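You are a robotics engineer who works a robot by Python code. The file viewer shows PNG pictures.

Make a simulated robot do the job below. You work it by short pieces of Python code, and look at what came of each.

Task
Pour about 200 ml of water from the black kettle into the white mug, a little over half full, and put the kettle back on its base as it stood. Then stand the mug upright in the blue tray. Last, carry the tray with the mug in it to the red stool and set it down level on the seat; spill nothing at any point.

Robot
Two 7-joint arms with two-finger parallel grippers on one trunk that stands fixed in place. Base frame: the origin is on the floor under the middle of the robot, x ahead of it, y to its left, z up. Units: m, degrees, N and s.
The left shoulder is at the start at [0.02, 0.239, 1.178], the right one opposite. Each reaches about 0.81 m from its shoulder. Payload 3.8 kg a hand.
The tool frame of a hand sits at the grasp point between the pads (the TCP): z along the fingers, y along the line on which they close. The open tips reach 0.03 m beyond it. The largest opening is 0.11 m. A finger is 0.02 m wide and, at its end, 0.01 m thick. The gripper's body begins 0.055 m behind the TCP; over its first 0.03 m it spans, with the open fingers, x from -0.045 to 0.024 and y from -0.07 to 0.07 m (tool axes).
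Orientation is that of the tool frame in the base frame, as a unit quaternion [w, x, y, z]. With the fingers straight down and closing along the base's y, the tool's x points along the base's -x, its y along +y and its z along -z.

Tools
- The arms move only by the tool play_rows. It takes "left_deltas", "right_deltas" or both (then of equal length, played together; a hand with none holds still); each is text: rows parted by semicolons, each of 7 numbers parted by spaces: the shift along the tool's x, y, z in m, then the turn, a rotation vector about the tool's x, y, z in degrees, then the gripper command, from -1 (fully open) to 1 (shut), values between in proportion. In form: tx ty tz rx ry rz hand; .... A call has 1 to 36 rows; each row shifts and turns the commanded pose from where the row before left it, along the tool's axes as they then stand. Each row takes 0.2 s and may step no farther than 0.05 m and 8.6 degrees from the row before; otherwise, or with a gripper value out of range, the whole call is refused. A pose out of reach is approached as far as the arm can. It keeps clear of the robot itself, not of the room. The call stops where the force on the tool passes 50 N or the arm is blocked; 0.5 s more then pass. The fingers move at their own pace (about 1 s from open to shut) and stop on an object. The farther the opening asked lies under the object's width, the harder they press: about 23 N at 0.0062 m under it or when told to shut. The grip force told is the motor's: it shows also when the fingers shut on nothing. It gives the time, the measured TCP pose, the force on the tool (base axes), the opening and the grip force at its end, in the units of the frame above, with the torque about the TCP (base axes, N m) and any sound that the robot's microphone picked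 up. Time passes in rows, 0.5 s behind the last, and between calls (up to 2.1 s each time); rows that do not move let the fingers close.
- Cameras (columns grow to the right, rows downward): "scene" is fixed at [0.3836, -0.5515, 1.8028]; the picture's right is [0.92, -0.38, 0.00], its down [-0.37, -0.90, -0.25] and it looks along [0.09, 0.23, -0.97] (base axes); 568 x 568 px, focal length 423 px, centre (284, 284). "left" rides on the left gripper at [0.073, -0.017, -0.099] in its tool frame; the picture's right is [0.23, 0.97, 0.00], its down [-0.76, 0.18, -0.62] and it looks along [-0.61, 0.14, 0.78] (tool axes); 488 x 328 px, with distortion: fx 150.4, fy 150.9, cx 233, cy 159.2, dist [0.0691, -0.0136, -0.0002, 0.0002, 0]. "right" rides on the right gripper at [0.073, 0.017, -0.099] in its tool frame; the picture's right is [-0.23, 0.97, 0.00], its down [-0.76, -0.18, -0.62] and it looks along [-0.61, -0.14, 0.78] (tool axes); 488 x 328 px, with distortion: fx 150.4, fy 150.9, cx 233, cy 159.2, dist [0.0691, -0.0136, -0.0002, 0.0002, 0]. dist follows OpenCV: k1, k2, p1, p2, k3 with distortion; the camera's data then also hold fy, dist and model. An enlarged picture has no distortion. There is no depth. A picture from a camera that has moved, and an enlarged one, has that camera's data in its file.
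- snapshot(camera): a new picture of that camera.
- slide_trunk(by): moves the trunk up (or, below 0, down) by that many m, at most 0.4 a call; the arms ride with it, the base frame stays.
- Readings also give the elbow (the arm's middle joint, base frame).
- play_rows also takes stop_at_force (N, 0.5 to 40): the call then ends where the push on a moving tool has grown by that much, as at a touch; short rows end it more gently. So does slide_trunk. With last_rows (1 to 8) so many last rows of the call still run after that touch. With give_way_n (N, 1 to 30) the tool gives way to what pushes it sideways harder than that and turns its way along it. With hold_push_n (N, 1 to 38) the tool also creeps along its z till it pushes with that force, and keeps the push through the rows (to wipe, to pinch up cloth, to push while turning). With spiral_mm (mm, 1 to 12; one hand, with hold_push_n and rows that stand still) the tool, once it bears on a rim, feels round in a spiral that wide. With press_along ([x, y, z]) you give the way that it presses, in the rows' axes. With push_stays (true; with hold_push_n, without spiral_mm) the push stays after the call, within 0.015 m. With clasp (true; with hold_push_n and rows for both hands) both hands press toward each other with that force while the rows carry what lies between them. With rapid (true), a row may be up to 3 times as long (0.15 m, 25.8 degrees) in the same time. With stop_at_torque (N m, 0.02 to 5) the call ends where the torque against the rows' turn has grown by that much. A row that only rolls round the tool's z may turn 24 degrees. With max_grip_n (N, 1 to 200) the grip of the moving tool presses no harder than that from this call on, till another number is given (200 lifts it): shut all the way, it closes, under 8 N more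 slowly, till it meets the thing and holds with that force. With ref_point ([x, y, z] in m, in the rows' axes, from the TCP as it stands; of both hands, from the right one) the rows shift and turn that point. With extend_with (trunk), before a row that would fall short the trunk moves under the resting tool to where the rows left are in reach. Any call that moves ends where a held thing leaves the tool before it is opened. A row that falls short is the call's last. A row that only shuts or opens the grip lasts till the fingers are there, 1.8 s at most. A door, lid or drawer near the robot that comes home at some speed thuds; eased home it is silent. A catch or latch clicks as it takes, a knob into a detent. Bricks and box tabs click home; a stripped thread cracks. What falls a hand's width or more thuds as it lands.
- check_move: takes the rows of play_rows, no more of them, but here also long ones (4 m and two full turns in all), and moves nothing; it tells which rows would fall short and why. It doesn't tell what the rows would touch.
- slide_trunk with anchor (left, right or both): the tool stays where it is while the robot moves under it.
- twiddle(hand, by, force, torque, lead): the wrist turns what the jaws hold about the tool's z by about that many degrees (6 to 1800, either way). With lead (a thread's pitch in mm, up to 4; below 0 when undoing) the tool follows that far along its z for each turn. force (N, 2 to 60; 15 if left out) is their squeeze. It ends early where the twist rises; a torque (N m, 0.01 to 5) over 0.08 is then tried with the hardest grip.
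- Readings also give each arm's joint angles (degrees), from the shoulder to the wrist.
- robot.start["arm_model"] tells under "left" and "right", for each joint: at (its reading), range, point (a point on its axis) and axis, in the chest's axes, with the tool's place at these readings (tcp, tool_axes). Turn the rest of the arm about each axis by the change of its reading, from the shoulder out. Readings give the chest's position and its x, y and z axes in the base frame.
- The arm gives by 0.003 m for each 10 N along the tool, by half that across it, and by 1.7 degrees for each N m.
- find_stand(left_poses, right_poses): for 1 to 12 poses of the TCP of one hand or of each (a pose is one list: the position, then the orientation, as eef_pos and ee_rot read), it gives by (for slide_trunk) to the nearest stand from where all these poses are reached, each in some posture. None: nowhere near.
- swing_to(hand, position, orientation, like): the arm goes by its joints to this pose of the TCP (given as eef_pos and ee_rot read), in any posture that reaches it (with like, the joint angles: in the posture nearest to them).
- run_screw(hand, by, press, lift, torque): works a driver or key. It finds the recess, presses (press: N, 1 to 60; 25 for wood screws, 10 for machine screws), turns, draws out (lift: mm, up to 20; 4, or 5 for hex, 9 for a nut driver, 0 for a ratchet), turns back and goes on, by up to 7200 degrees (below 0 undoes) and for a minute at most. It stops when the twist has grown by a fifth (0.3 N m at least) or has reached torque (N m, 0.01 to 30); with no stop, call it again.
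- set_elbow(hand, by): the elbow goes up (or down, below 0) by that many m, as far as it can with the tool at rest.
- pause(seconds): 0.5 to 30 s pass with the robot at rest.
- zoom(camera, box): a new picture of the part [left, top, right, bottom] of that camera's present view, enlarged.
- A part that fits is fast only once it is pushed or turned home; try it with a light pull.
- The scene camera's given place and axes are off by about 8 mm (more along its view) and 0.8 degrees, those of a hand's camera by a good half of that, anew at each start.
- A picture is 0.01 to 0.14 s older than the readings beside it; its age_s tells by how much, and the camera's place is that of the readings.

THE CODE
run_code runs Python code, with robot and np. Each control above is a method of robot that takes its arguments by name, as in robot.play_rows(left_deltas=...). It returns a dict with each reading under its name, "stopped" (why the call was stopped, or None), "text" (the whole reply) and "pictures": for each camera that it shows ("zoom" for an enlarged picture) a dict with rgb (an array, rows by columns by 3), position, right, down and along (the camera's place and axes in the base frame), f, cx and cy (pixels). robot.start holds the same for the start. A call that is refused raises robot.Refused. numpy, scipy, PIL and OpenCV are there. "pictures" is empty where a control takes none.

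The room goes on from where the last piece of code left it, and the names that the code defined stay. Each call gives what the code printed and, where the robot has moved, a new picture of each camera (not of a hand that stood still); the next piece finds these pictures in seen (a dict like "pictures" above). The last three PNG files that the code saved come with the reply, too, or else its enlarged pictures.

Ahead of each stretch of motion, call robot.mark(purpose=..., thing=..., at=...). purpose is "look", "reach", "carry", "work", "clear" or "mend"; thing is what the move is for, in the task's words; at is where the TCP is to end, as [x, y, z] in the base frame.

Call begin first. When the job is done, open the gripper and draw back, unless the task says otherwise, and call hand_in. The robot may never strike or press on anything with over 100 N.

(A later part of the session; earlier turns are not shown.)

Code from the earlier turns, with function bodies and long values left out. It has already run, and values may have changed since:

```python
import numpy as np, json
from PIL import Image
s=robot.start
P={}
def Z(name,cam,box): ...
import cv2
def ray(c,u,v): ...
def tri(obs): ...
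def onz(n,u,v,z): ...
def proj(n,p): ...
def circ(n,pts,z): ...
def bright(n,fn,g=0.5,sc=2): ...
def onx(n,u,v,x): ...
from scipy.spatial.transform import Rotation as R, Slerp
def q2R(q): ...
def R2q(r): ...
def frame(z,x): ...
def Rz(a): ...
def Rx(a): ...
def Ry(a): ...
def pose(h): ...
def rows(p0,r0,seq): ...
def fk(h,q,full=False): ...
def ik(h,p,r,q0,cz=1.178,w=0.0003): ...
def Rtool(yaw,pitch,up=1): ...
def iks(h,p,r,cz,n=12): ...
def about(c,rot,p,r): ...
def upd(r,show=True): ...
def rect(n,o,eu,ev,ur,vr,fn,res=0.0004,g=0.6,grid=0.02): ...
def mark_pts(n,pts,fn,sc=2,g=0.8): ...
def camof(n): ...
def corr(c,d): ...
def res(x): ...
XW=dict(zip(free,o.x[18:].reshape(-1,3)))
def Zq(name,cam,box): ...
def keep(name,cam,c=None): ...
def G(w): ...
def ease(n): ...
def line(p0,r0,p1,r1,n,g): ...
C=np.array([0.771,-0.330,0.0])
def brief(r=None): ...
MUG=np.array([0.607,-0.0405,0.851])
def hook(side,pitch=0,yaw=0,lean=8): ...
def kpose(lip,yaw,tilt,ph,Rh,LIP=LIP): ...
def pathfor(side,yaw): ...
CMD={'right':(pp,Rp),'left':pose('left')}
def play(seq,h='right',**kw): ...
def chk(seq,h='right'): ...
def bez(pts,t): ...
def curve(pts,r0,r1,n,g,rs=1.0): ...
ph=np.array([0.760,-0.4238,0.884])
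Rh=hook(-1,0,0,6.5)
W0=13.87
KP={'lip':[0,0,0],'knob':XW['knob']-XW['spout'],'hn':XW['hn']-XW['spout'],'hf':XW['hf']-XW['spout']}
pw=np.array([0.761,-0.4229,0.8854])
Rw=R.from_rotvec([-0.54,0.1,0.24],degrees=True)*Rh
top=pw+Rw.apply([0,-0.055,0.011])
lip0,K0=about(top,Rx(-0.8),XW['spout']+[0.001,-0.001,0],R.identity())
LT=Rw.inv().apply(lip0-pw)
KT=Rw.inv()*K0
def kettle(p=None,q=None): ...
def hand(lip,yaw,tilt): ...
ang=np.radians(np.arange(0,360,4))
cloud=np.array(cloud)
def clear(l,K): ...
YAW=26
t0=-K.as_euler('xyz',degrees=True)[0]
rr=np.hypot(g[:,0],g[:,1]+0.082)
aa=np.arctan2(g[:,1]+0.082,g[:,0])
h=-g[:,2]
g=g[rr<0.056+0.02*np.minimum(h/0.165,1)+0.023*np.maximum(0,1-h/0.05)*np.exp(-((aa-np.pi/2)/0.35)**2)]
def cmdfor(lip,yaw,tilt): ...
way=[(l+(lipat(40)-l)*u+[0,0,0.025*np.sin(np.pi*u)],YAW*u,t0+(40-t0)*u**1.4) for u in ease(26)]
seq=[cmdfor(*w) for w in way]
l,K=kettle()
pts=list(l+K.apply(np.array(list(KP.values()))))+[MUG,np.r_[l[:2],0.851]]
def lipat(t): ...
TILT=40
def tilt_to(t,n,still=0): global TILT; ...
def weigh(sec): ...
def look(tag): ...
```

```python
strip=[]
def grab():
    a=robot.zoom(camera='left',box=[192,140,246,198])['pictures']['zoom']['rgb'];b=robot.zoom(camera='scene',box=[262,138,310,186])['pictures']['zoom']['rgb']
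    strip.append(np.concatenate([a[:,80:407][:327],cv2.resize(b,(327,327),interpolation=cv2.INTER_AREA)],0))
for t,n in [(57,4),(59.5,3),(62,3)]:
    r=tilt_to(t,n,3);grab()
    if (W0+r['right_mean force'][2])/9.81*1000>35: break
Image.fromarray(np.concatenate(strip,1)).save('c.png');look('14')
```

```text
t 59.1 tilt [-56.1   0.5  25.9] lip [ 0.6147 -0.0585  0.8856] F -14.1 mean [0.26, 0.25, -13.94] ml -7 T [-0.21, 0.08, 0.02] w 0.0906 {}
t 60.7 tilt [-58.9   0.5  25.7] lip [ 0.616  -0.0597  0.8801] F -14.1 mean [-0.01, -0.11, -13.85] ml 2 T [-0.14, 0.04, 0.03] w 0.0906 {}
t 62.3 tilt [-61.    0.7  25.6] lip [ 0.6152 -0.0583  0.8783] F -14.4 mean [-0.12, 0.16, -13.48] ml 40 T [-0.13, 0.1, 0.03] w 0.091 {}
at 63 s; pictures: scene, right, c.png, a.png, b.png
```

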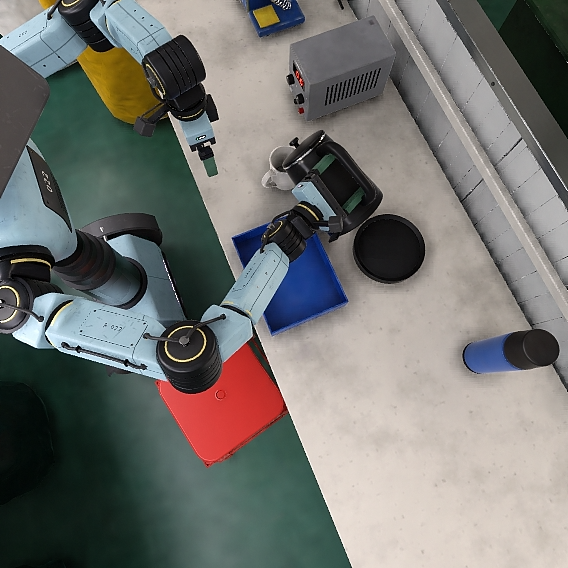

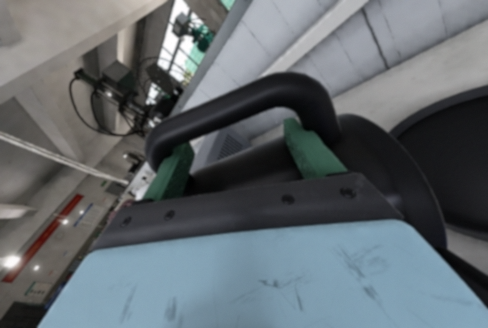

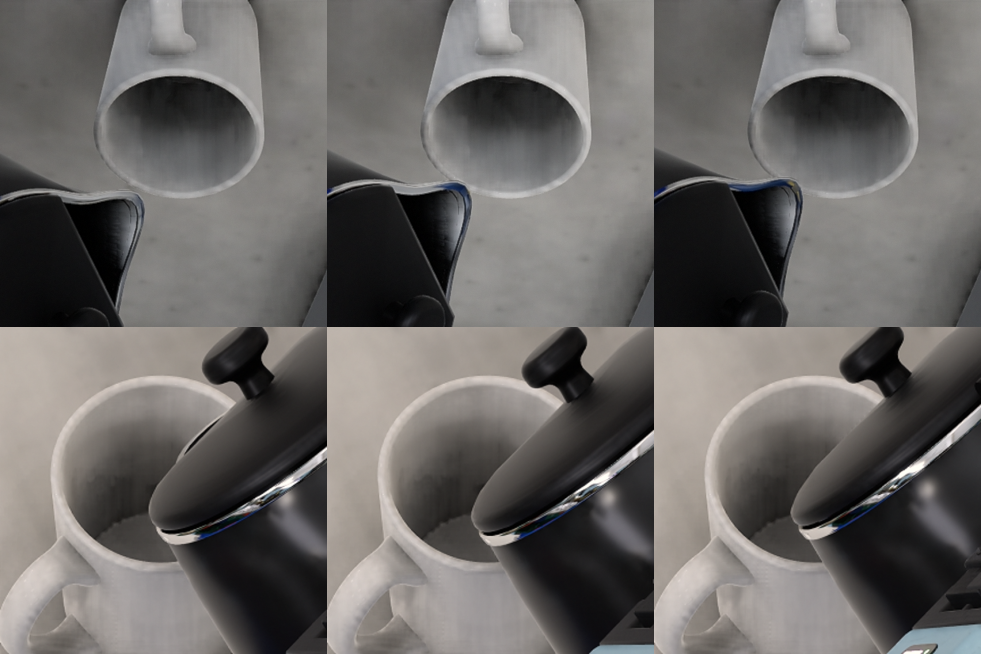

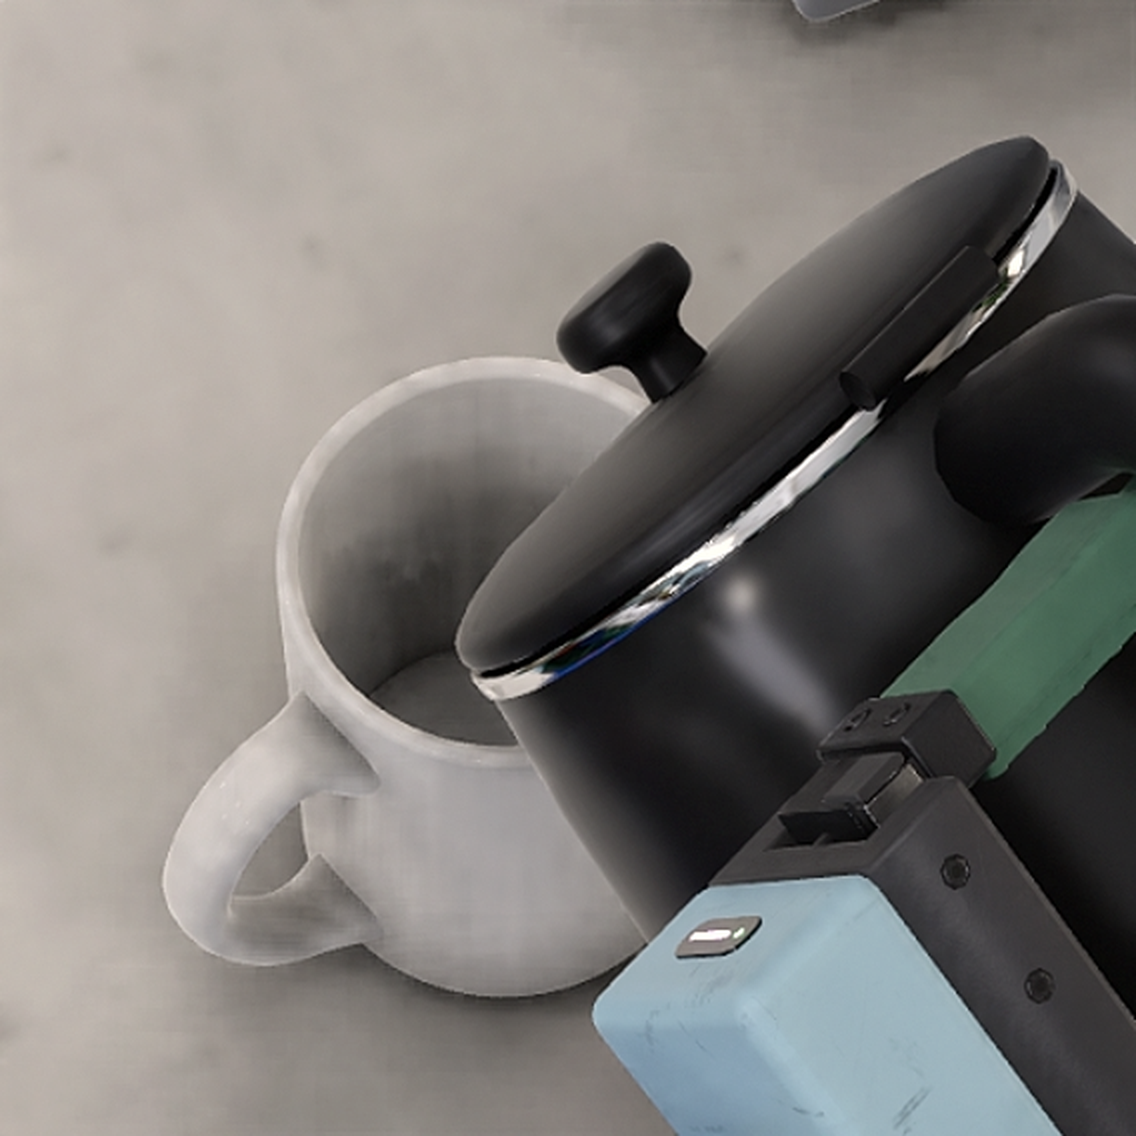

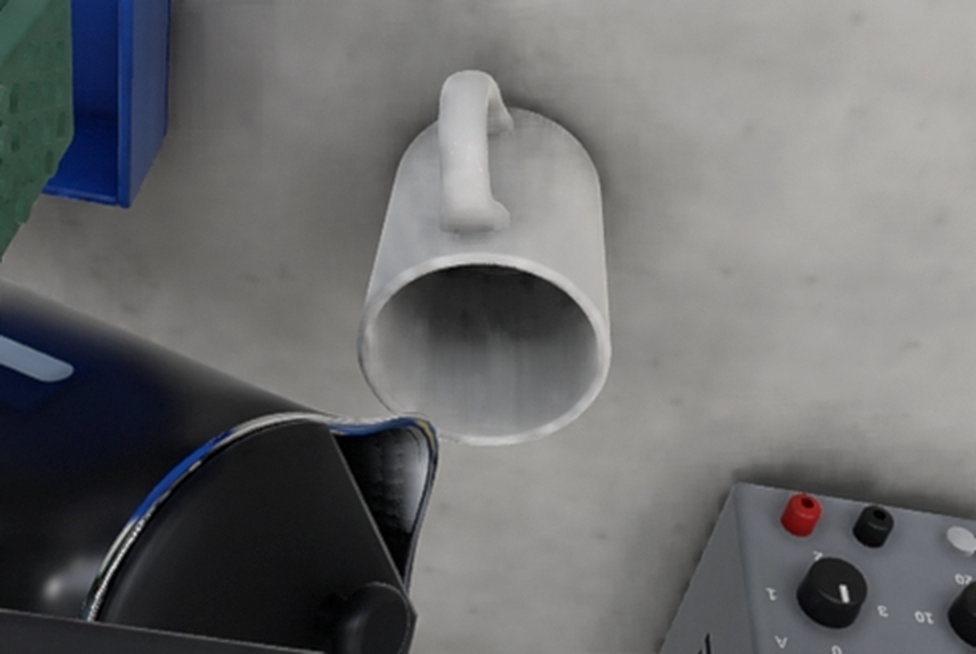

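```python
ref=strip[-1].astype(float)
def change():
    d=cv2.GaussianBlur(strip[-1].astype(float)-ref,(0,0),2.0);d=np.abs(d).max(2)
    return round(d[85:160,115:245].max(),1),round(d[327+140:327+225,80:115].max(),1)
strip=[]
for t,n in [(64.5,3),(67,3),(69.5,3)]:
    r=tilt_to(t,n,5);grab();c=change();print(c)
    if (W0+r['right_mean force'][2])/9.81*1000>40 or max(c)>22: break
Image.fromarray(np.concatenate(strip,1)).save('c.png');look('15')
```

```text
t 66.8 tilt [-63.5   0.4  25.7] lip [ 0.6174 -0.0588  0.8759] F -14.4 mean [0.08, 0.08, -13.88] ml -1 T [-0.08, 0.14, -0.01] w 0.091 {}
(np.float64(14.9), np.float64(2.6))
t 68.8 tilt [-66.2   0.6  26.1] lip [ 0.6153 -0.0586  0.8728] F -13.5 mean [-0.22, -0.07, -13.52] ml 36 T [-0.03, 0.11, 0.01] w 0.0913 {}
(np.float64(8.3), np.float64(5.8))
t 70.8 tilt [-68.8   0.4  25.8] lip [ 0.6169 -0.0607  0.8731] F -13.3 mean [0.28, -0.1, -13.6] ml 28 T [0.02, 0.17, 0.01] w 0.0913 {}
(np.float64(8.8), np.float64(10.9))
at 72 s; pictures: scene, right, c.png, a.png, b.png
```

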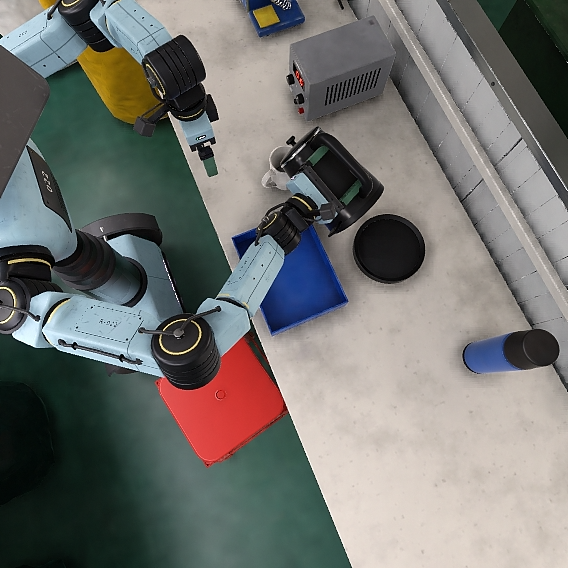

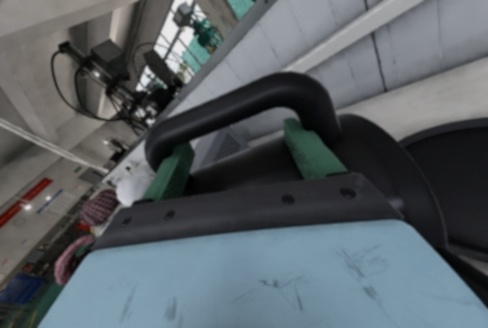

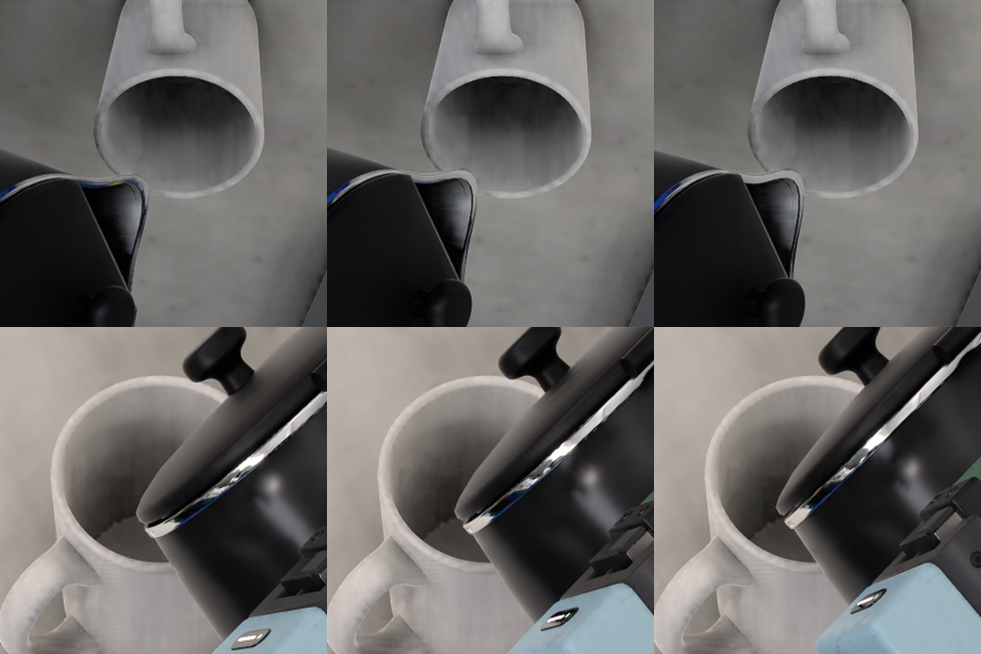

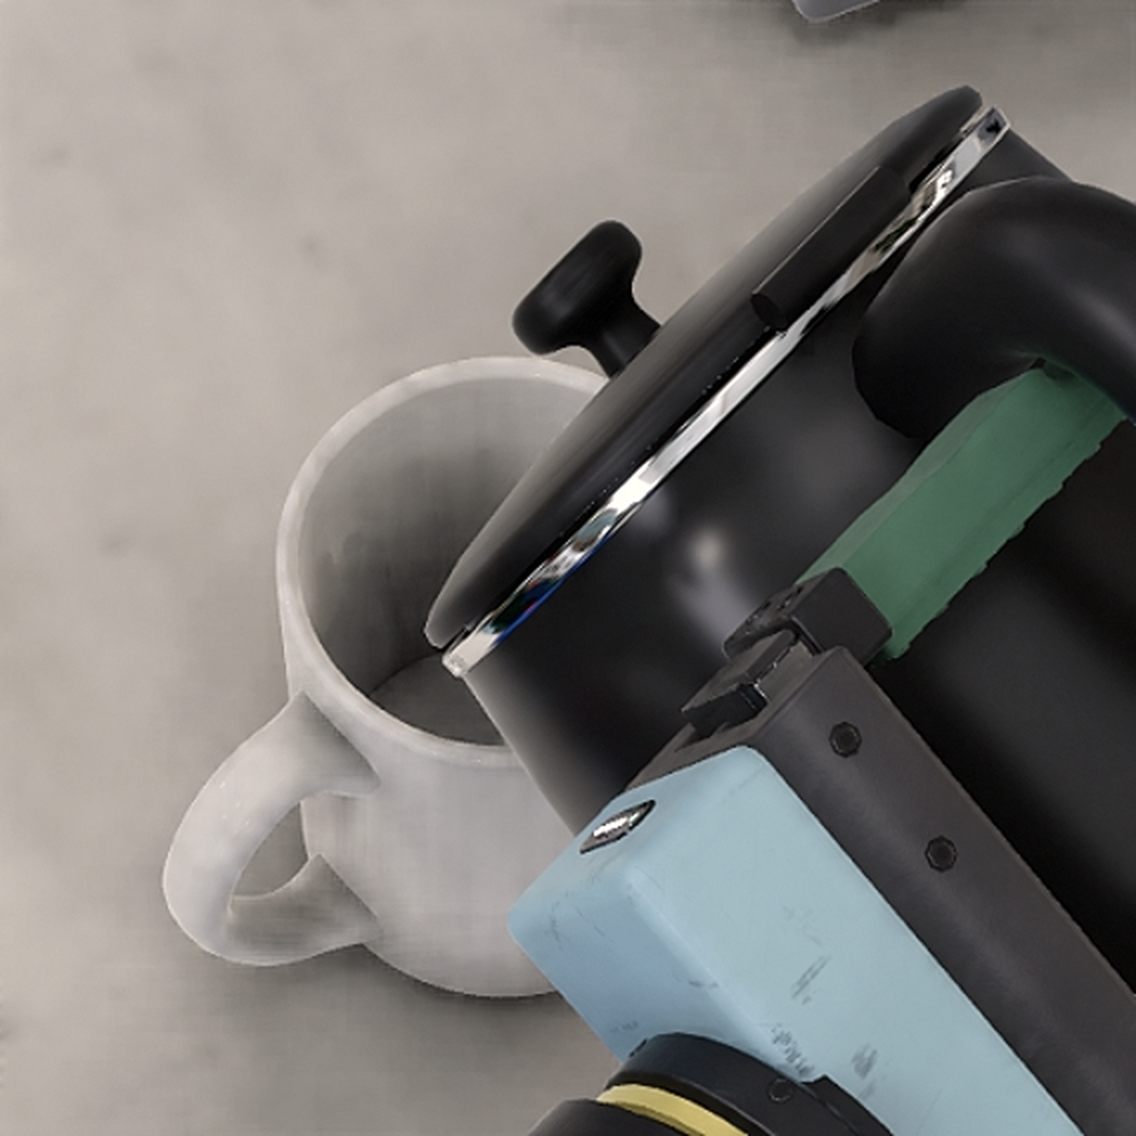

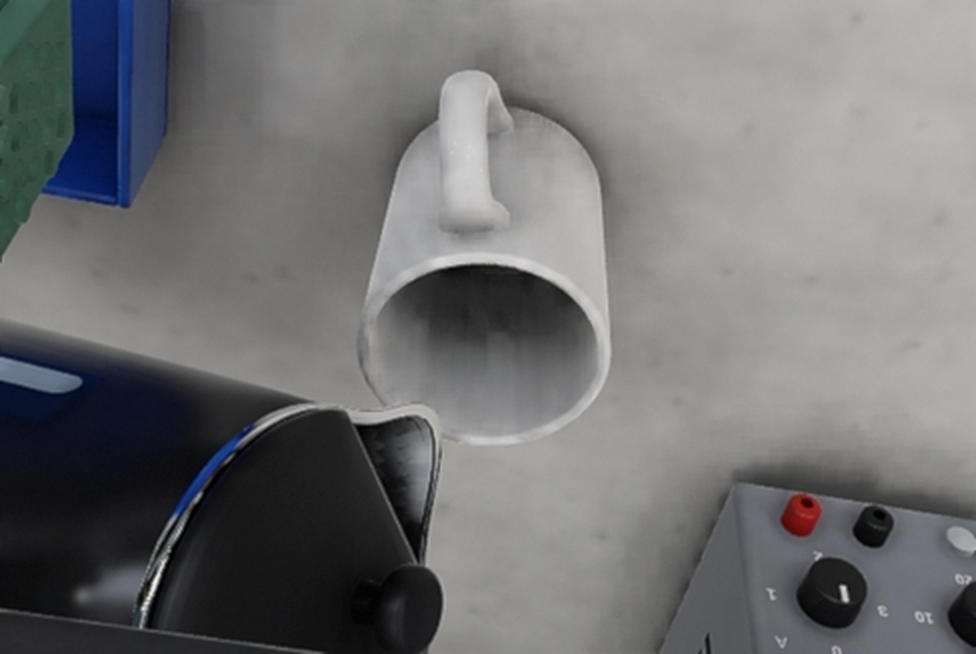

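```python
ref=strip[-1].astype(float);strip=[]
for t,n in [(72,3),(74.5,3)]:
    r=tilt_to(t,n,7);grab();c=change();print(c)
    if (W0+r['right_mean force'][2])/9.81*1000>45 or max(c)>20: break
Image.fromarray(np.concatenate(strip,1)).save('c.png');look('16')
```

```text
t 75.8 tilt [-71.    0.5  25.9] lip [ 0.6145 -0.059   0.8733] F -13.1 mean [-0.13, 0.13, -13.99] ml -12 T [0.06, 0.17, 0.0] w 0.0913 {}
(np.float64(88.4), np.float64(58.5))
at 76 s; pictures: scene, right, c.png, a.png, b.png
```

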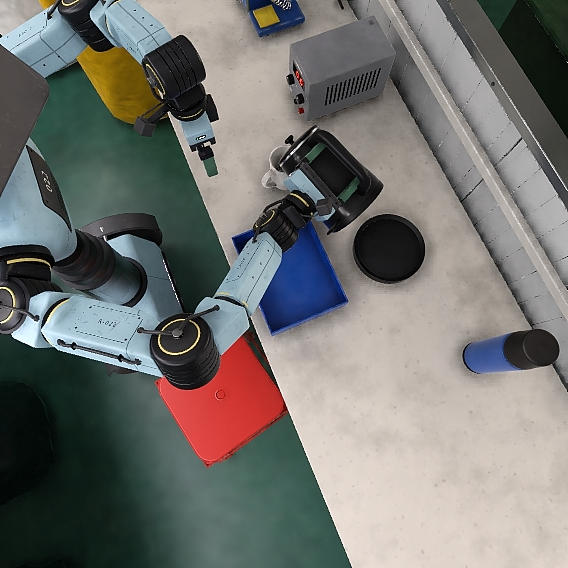

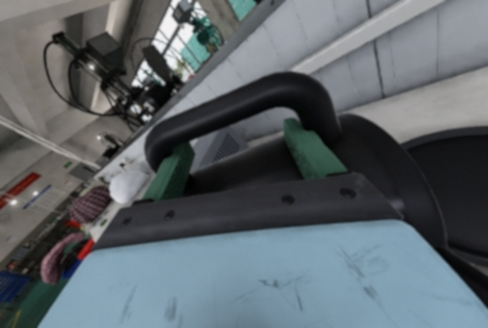

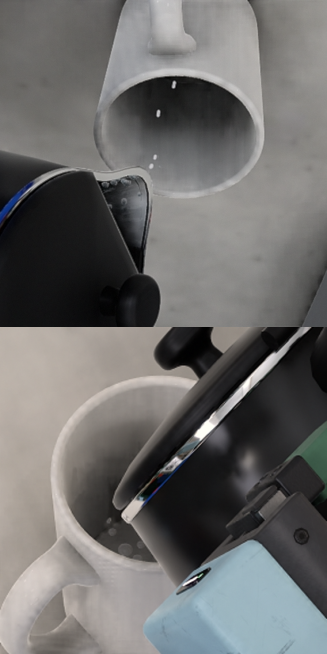

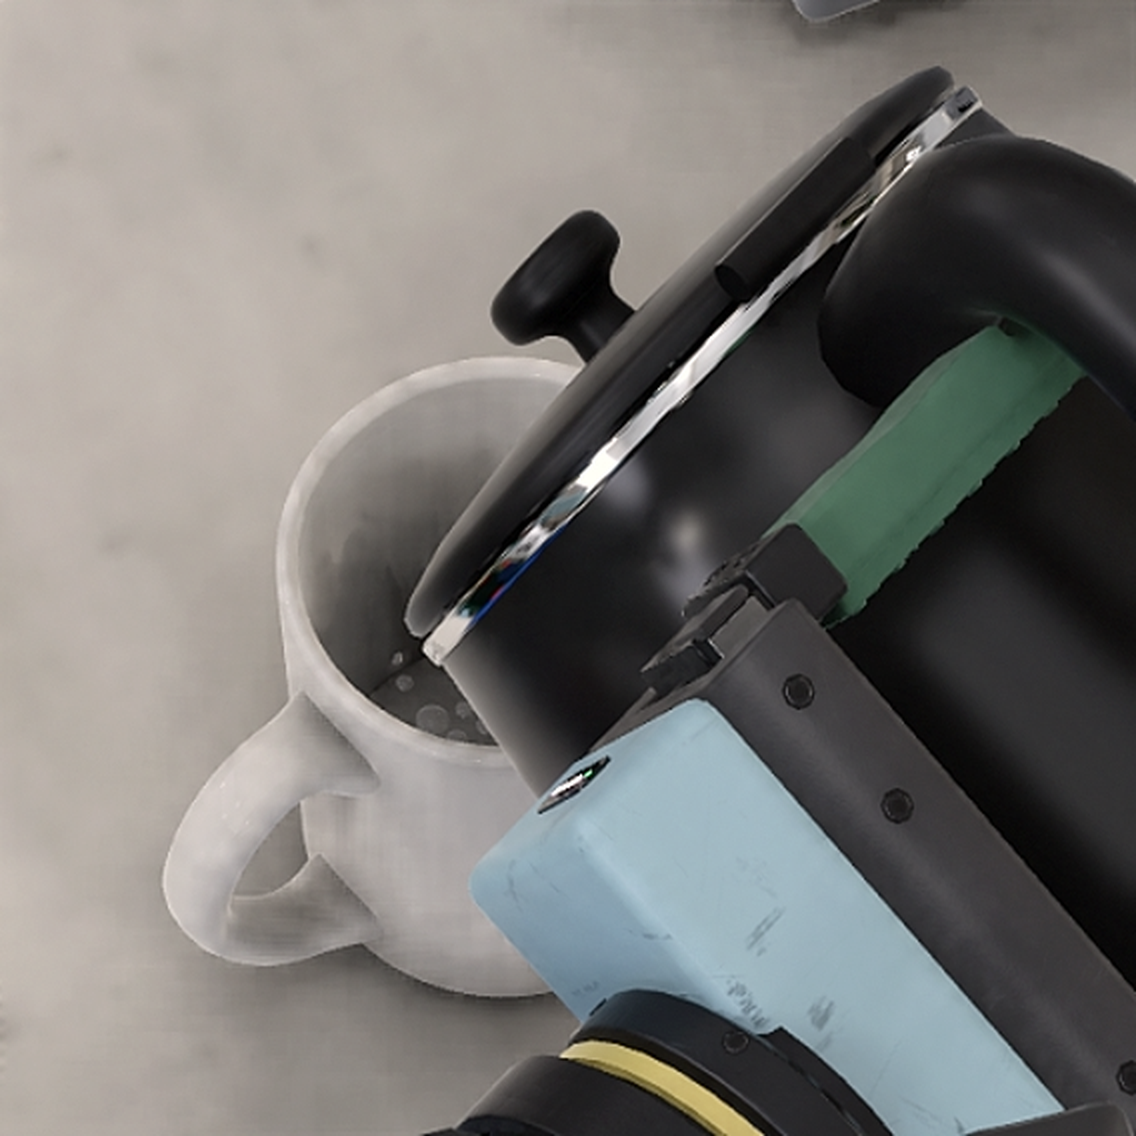

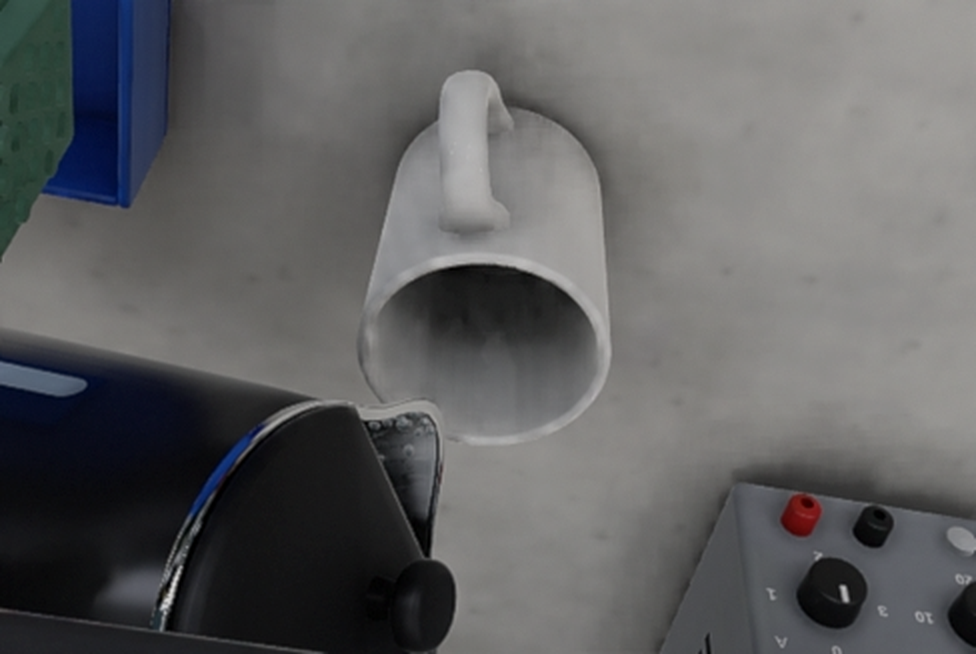

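```python
strip=[]
r=tilt_to(76,8,4);grab()
for i in range(2):
    ml=weigh(1.5);grab()
    if ml>175:
        tilt_to(70,4);break
Image.fromarray(np.concatenate(strip,1)).save('c.png');look('17')
```

```text
t 80.9 tilt [-75.1   0.2  25.9] lip [ 0.6151 -0.057   0.8722] F -13.7 mean [0.07, -0.08, -13.57] ml 31 T [0.11, 0.22, 0.02] w 0.0914 {}
t 82.7 [0.22, 0.08, -13.46] ml 42 [0.1, 0.21, 0.0] {}
t 84.5 [0.09, -0.21, -13.25] ml 63 [0.17, 0.22, -0.01] {}
at 85 s; pictures: scene, right, c.png, a.png, b.png
```

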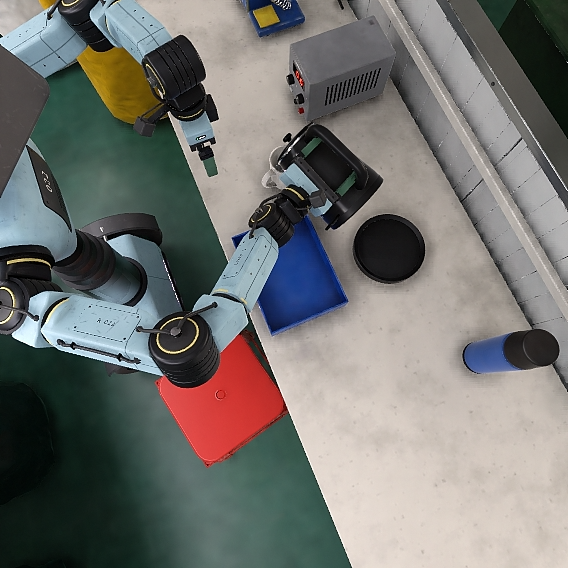

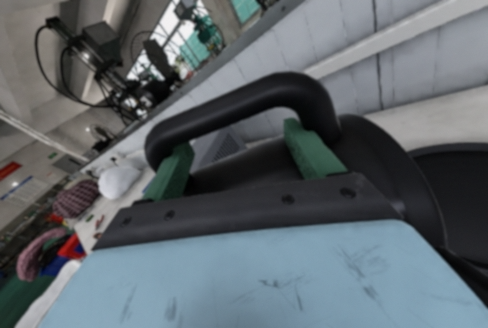

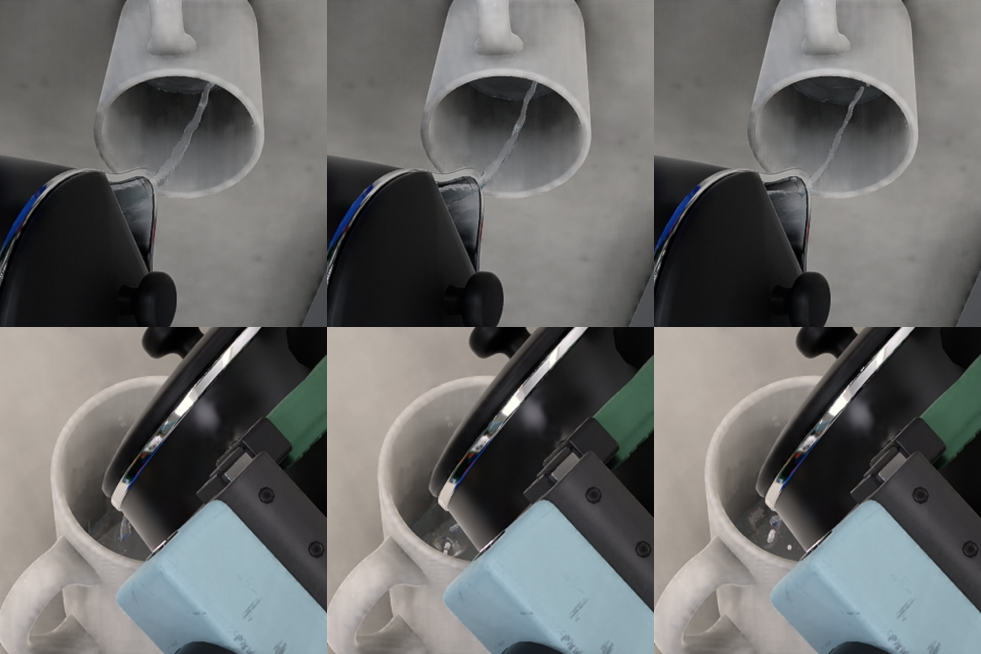

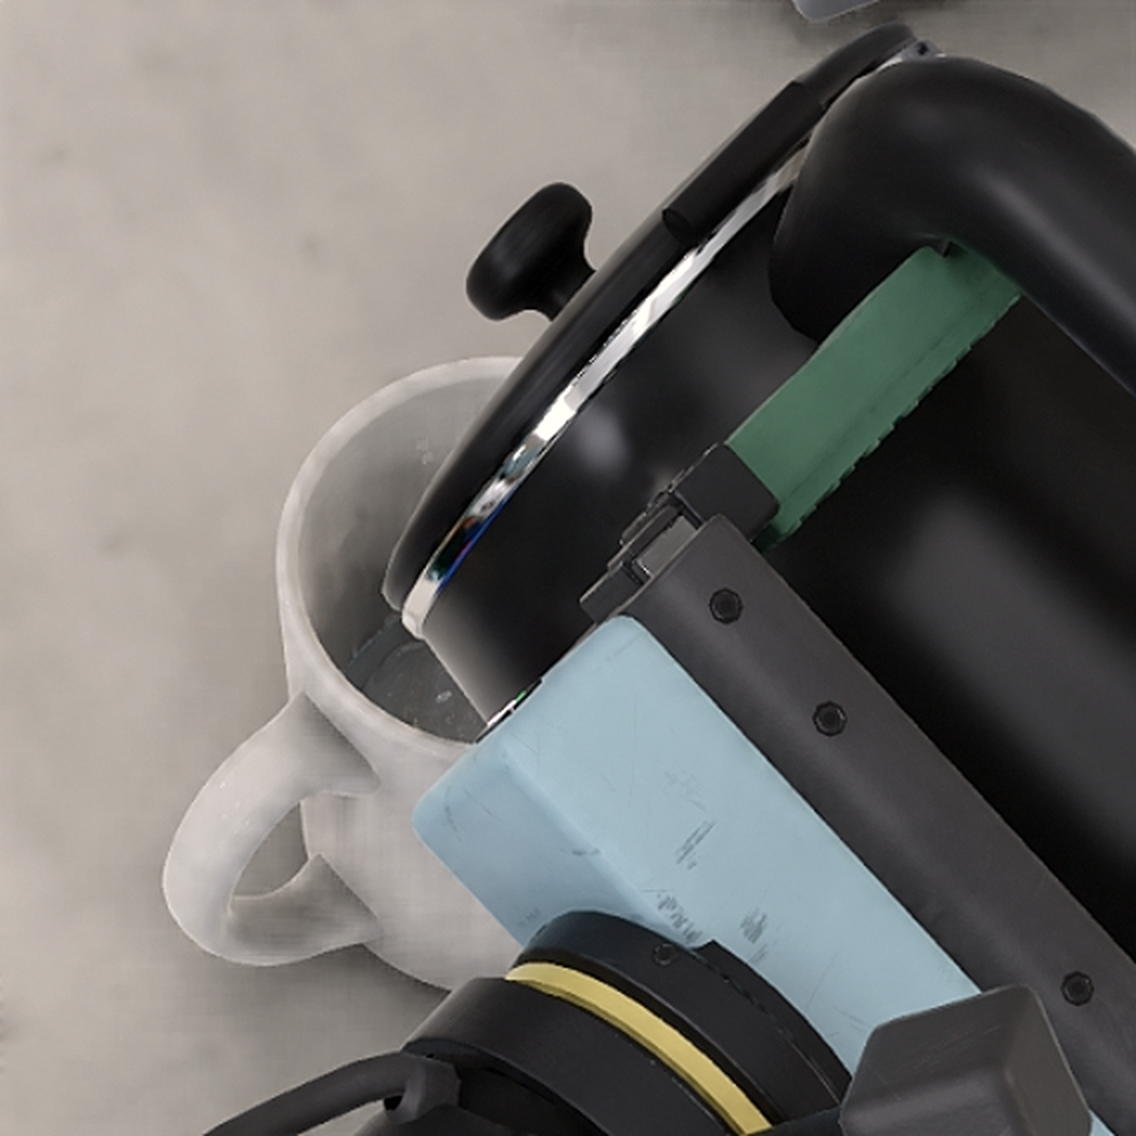

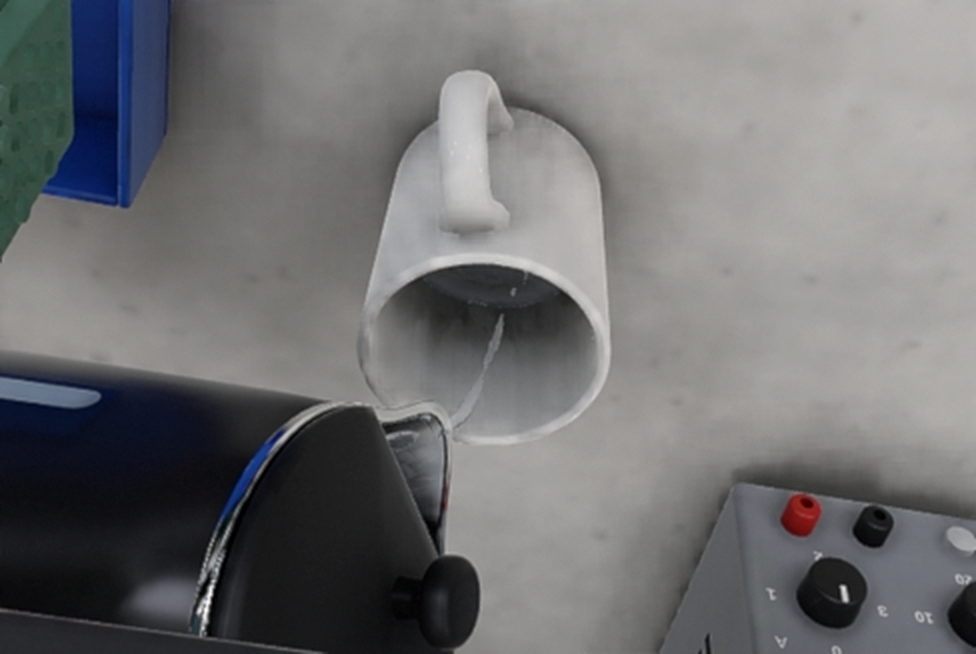

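```python
ZF=0.7655
def rin(z): return np.interp(z,[ZF,0.851],[0.0342,0.036])
def vol(z): zz=np.linspace(ZF,z,50);return float(np.mean(np.pi*rin(zz)**2)*(z-ZF)*1e6)
zs=np.linspace(ZF,0.851,60);vs=[vol(z) for z in zs]
def gauge(n,fn,c=MUG,mls=(0,100,150,200,250),az=(-50,-25,0,25,50,75,100,125,150)):
    pts=[]
    for m in mls:
        z=np.interp(m,vs,zs);pts+=[[c[0]+rin(z)*np.cos(a),c[1]+rin(z)*np.sin(a),z] for a in np.radians(az)]
    mark_pts(n,pts,fn)
strip=[]
r=tilt_to(79.5,7,4);grab()
ml=weigh(1.5);grab()
if ml>180: tilt_to(72,4)
Zq('L18','left',[196,140,250,178]);gauge('L18','b.png',az=(-45,-30,-15,0,15,30,45,60))
Image.fromarray(np.concatenate(strip,1)).save('c.png');print(vs[-1])
```

```text
t 89.8 tilt [-78.5   0.3  26. ] lip [ 0.6149 -0.0594  0.8702] F -12.4 mean [0.02, -0.07, -12.8] ml 109 T [0.14, 0.27, 0.01] w 0.0912 {}
t 91.7 [0.05, -0.02, -12.47] ml 143 [0.18, 0.24, 0.03] {}
331.00097363631085
at 92 s; pictures: scene, right, b.png, c.png
```

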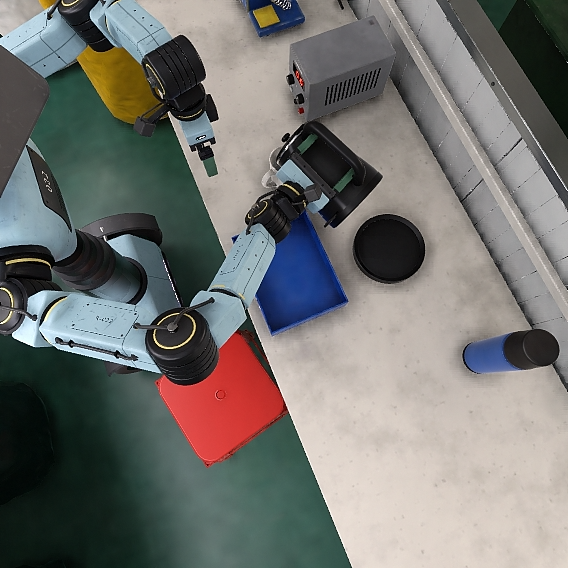

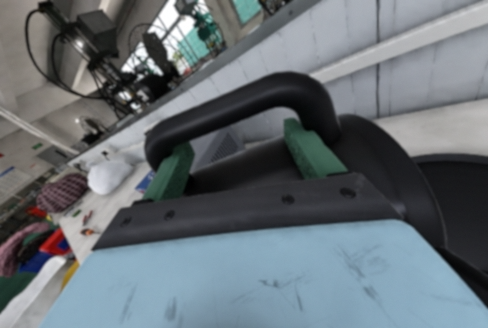

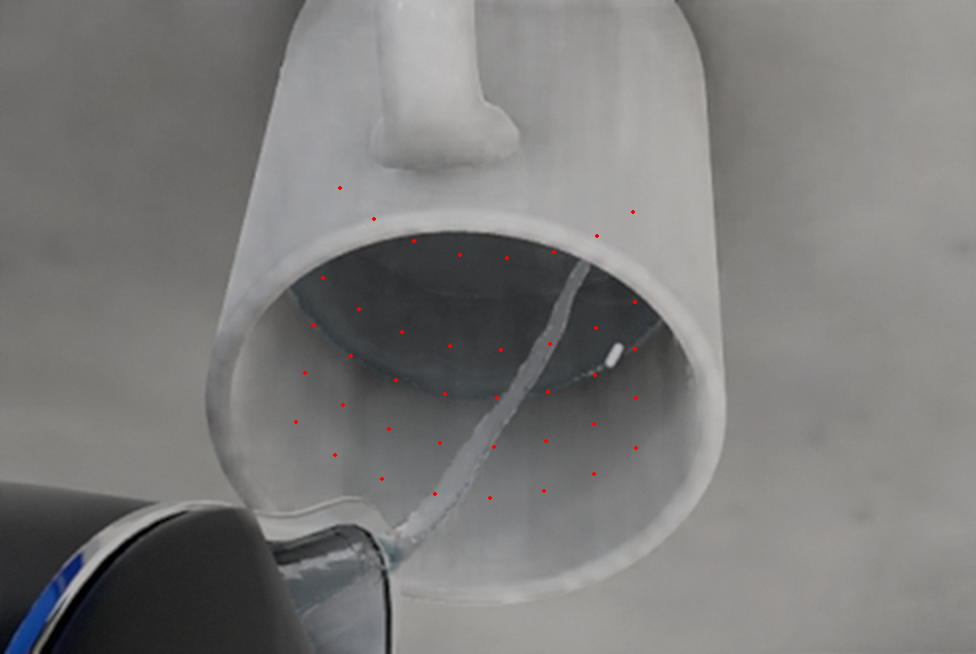

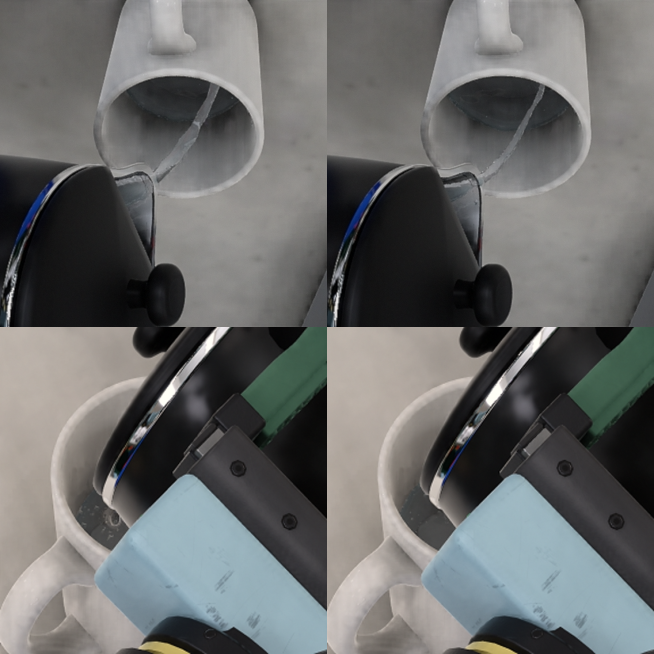

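```python
def level():
    Zq('Lg','left',[196,140,250,178]);g=cv2.GaussianBlur(P['Lg']['rgb'][...,0].astype(np.float32),(0,0),0.8)
    ms=np.arange(120,270,1.0);prof=[]
    for m in ms:
        z=np.interp(m,vs,zs);uv=proj('Lg',np.array([[MUG[0]+rin(z)*np.cos(a),MUG[1]+rin(z)*np.sin(a),z] for a in np.radians(np.arange(-35,-4,2))])).astype(np.float32)
        prof.append(np.median(cv2.remap(g,uv[None,:,0]-0.5,uv[None,:,1]-0.5,cv2.INTER_LINEAR)))
    prof=np.array(prof);d=prof[6:]-prof[:-6];i=d.argmax();return ms[i+3],round(float(d[i]),1)
lv=level();print(lv)
r=tilt_to(80.5,3);lv=level();print(lv)
for i in range(7):
    if lv[0]>=195: break
    ml=weigh(0.5);lv=level();print(lv)
r=tilt_to(69,6);ml=weigh(3);print(level())
gauge('Lg','b.png',az=(-45,-30,-15,0,15,30,45,60))
```

```text
(np.float64(170.0), 17.3)
t 95.2 tilt [-79.4   0.4  25.8] lip [ 0.6147 -0.0575  0.8716] F -11.4 mean None ml None T [0.16, 0.25, 0.0] w 0.0912 {}
(np.float64(174.0), 20.6)
t 95.9 [-0.13, -0.16, -12.14] ml 176 [0.18, 0.24, 0.06] {}
(np.float64(181.0), 17.5)
t 96.6 [0.36, -0.1, -11.68] ml 223 [0.18, 0.24, 0.02] {}
(np.float64(188.0), 22.9)
t 97.3 [-0.02, -0.24, -11.66] ml 225 [0.17, 0.25, 0.0] {}
(np.float64(190.0), 18.8)
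t 98.1 [-0.15, -0.27, -11.93] ml 198 [0.19, 0.21, 0.08] {}
(np.float64(195.0), 20.2)
t 99.9 tilt [-68.2   0.4  26.1] lip [ 0.615  -0.0578  0.8736] F -11.5 mean None ml None T [0.0, 0.17, 0.0] w 0.0913 {}
t 103.0 [-0.06, 0.11, -11.73] ml 218 [0.01, 0.14, 0.0] {}
(np.float64(194.0), 19.4)
at 103 s; pictures: scene, right, b.png
```

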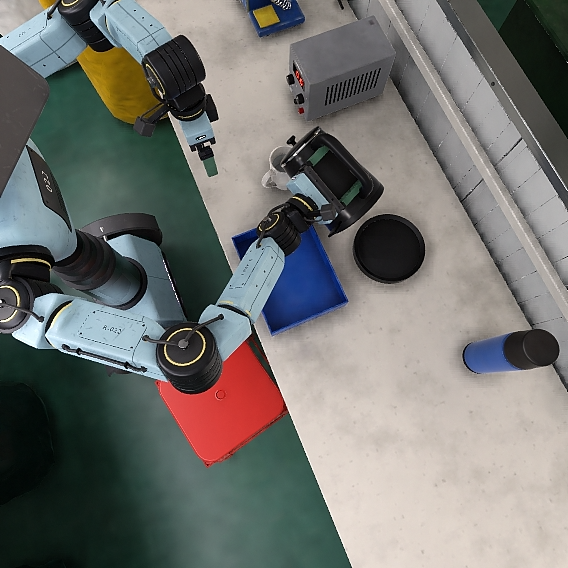

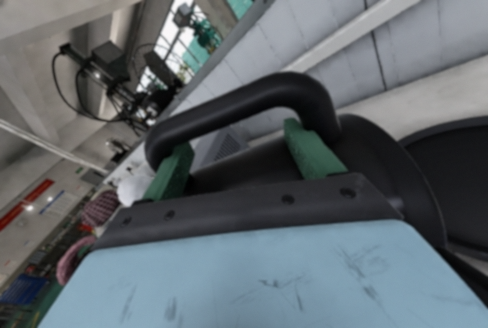

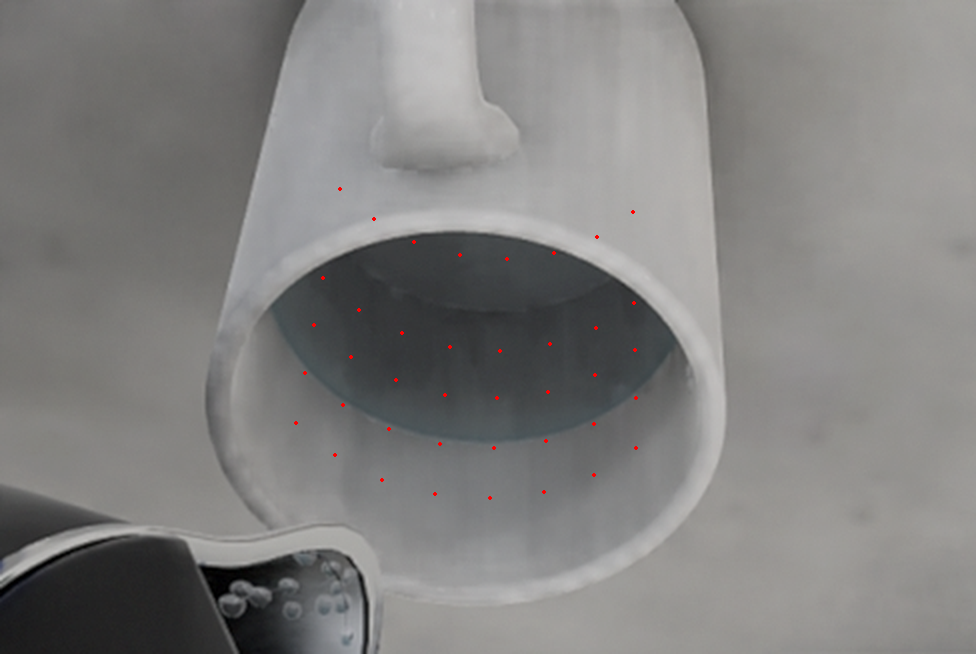

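```python
Zq('Sb','scene',[345,205,435,295]);bright('Sb','c.png',0.5)
lipB=XW['spout']+[0,0,0.028]
way=[]
N=34
for u in ease(N):
    if u<0.36:
        t=69-(69-40)*u/0.36;way.append((lipat(t),YAW,t))
    else:
        v=(u-0.36)/0.64;w=v*v*(2-v)   # sideways part starts softly
        lp=lipat(40)+(lipB-lipat(40))*np.array([w,w,v])+[0,0,0.03*np.sin(np.pi*v)]
        way.append((lp,YAW*(1-w),40*(1-v)**1.3))
print(np.array([clear(a,Rz(b)*Rx(-c)) for a,b,c in way]).min(0))
seq=[cmdfor(*w) for w in way];chk(seq)
robot.mark(purpose='carry',thing='black kettle',at=ph.round(4).tolist())
r=play(seq)
l,K=kettle();print(l,K.as_euler('xyz',degrees=True))
Zq('S19','scene',[335,160,475,300]);Zq('R19','right',[120,20,380,220])
print(mark_pts('S19',l+K.apply(np.array(list(KP.values()))),'a.png',g=0.6))
a=np.abs(P['R19']['rgb'].astype(int)-P['R11']['rgb']).clip(0,60)*4
Image.fromarray(np.concatenate([a.astype(np.uint8),P['R19']['rgb']],0)).resize((976,1308)).save('b.png')
```

```text
[0.019 0.024 0.015 0.023]
every row is in reach
st None t 113.1 p [ 0.7595 -0.4205  0.9132] z [ 1.    0.01 -0.01] y [-0.012  0.125 -0.992] F [-0.8, 0.3, -10.9] T [-0.84, 0.1, 0.0] w 0.0913 0.1 q [62.0, 36.0, -51.5, 45.9, -53.4, -2.3, 30.1] {}
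   err mm [ 0.5 -0.9 -3.9] deg [-1.4   0.5   0.32] cz 1.0495
[ 0.77229153 -0.24842621  0.99437978] [0.40395683 0.50044839 0.31217677]
[[509.5 150.5]
 [671.  330.7]
 [721.4 653.8]
 [827.8 611.5]]
at 113 s; pictures: scene, right, c.png, a.png, b.png
```

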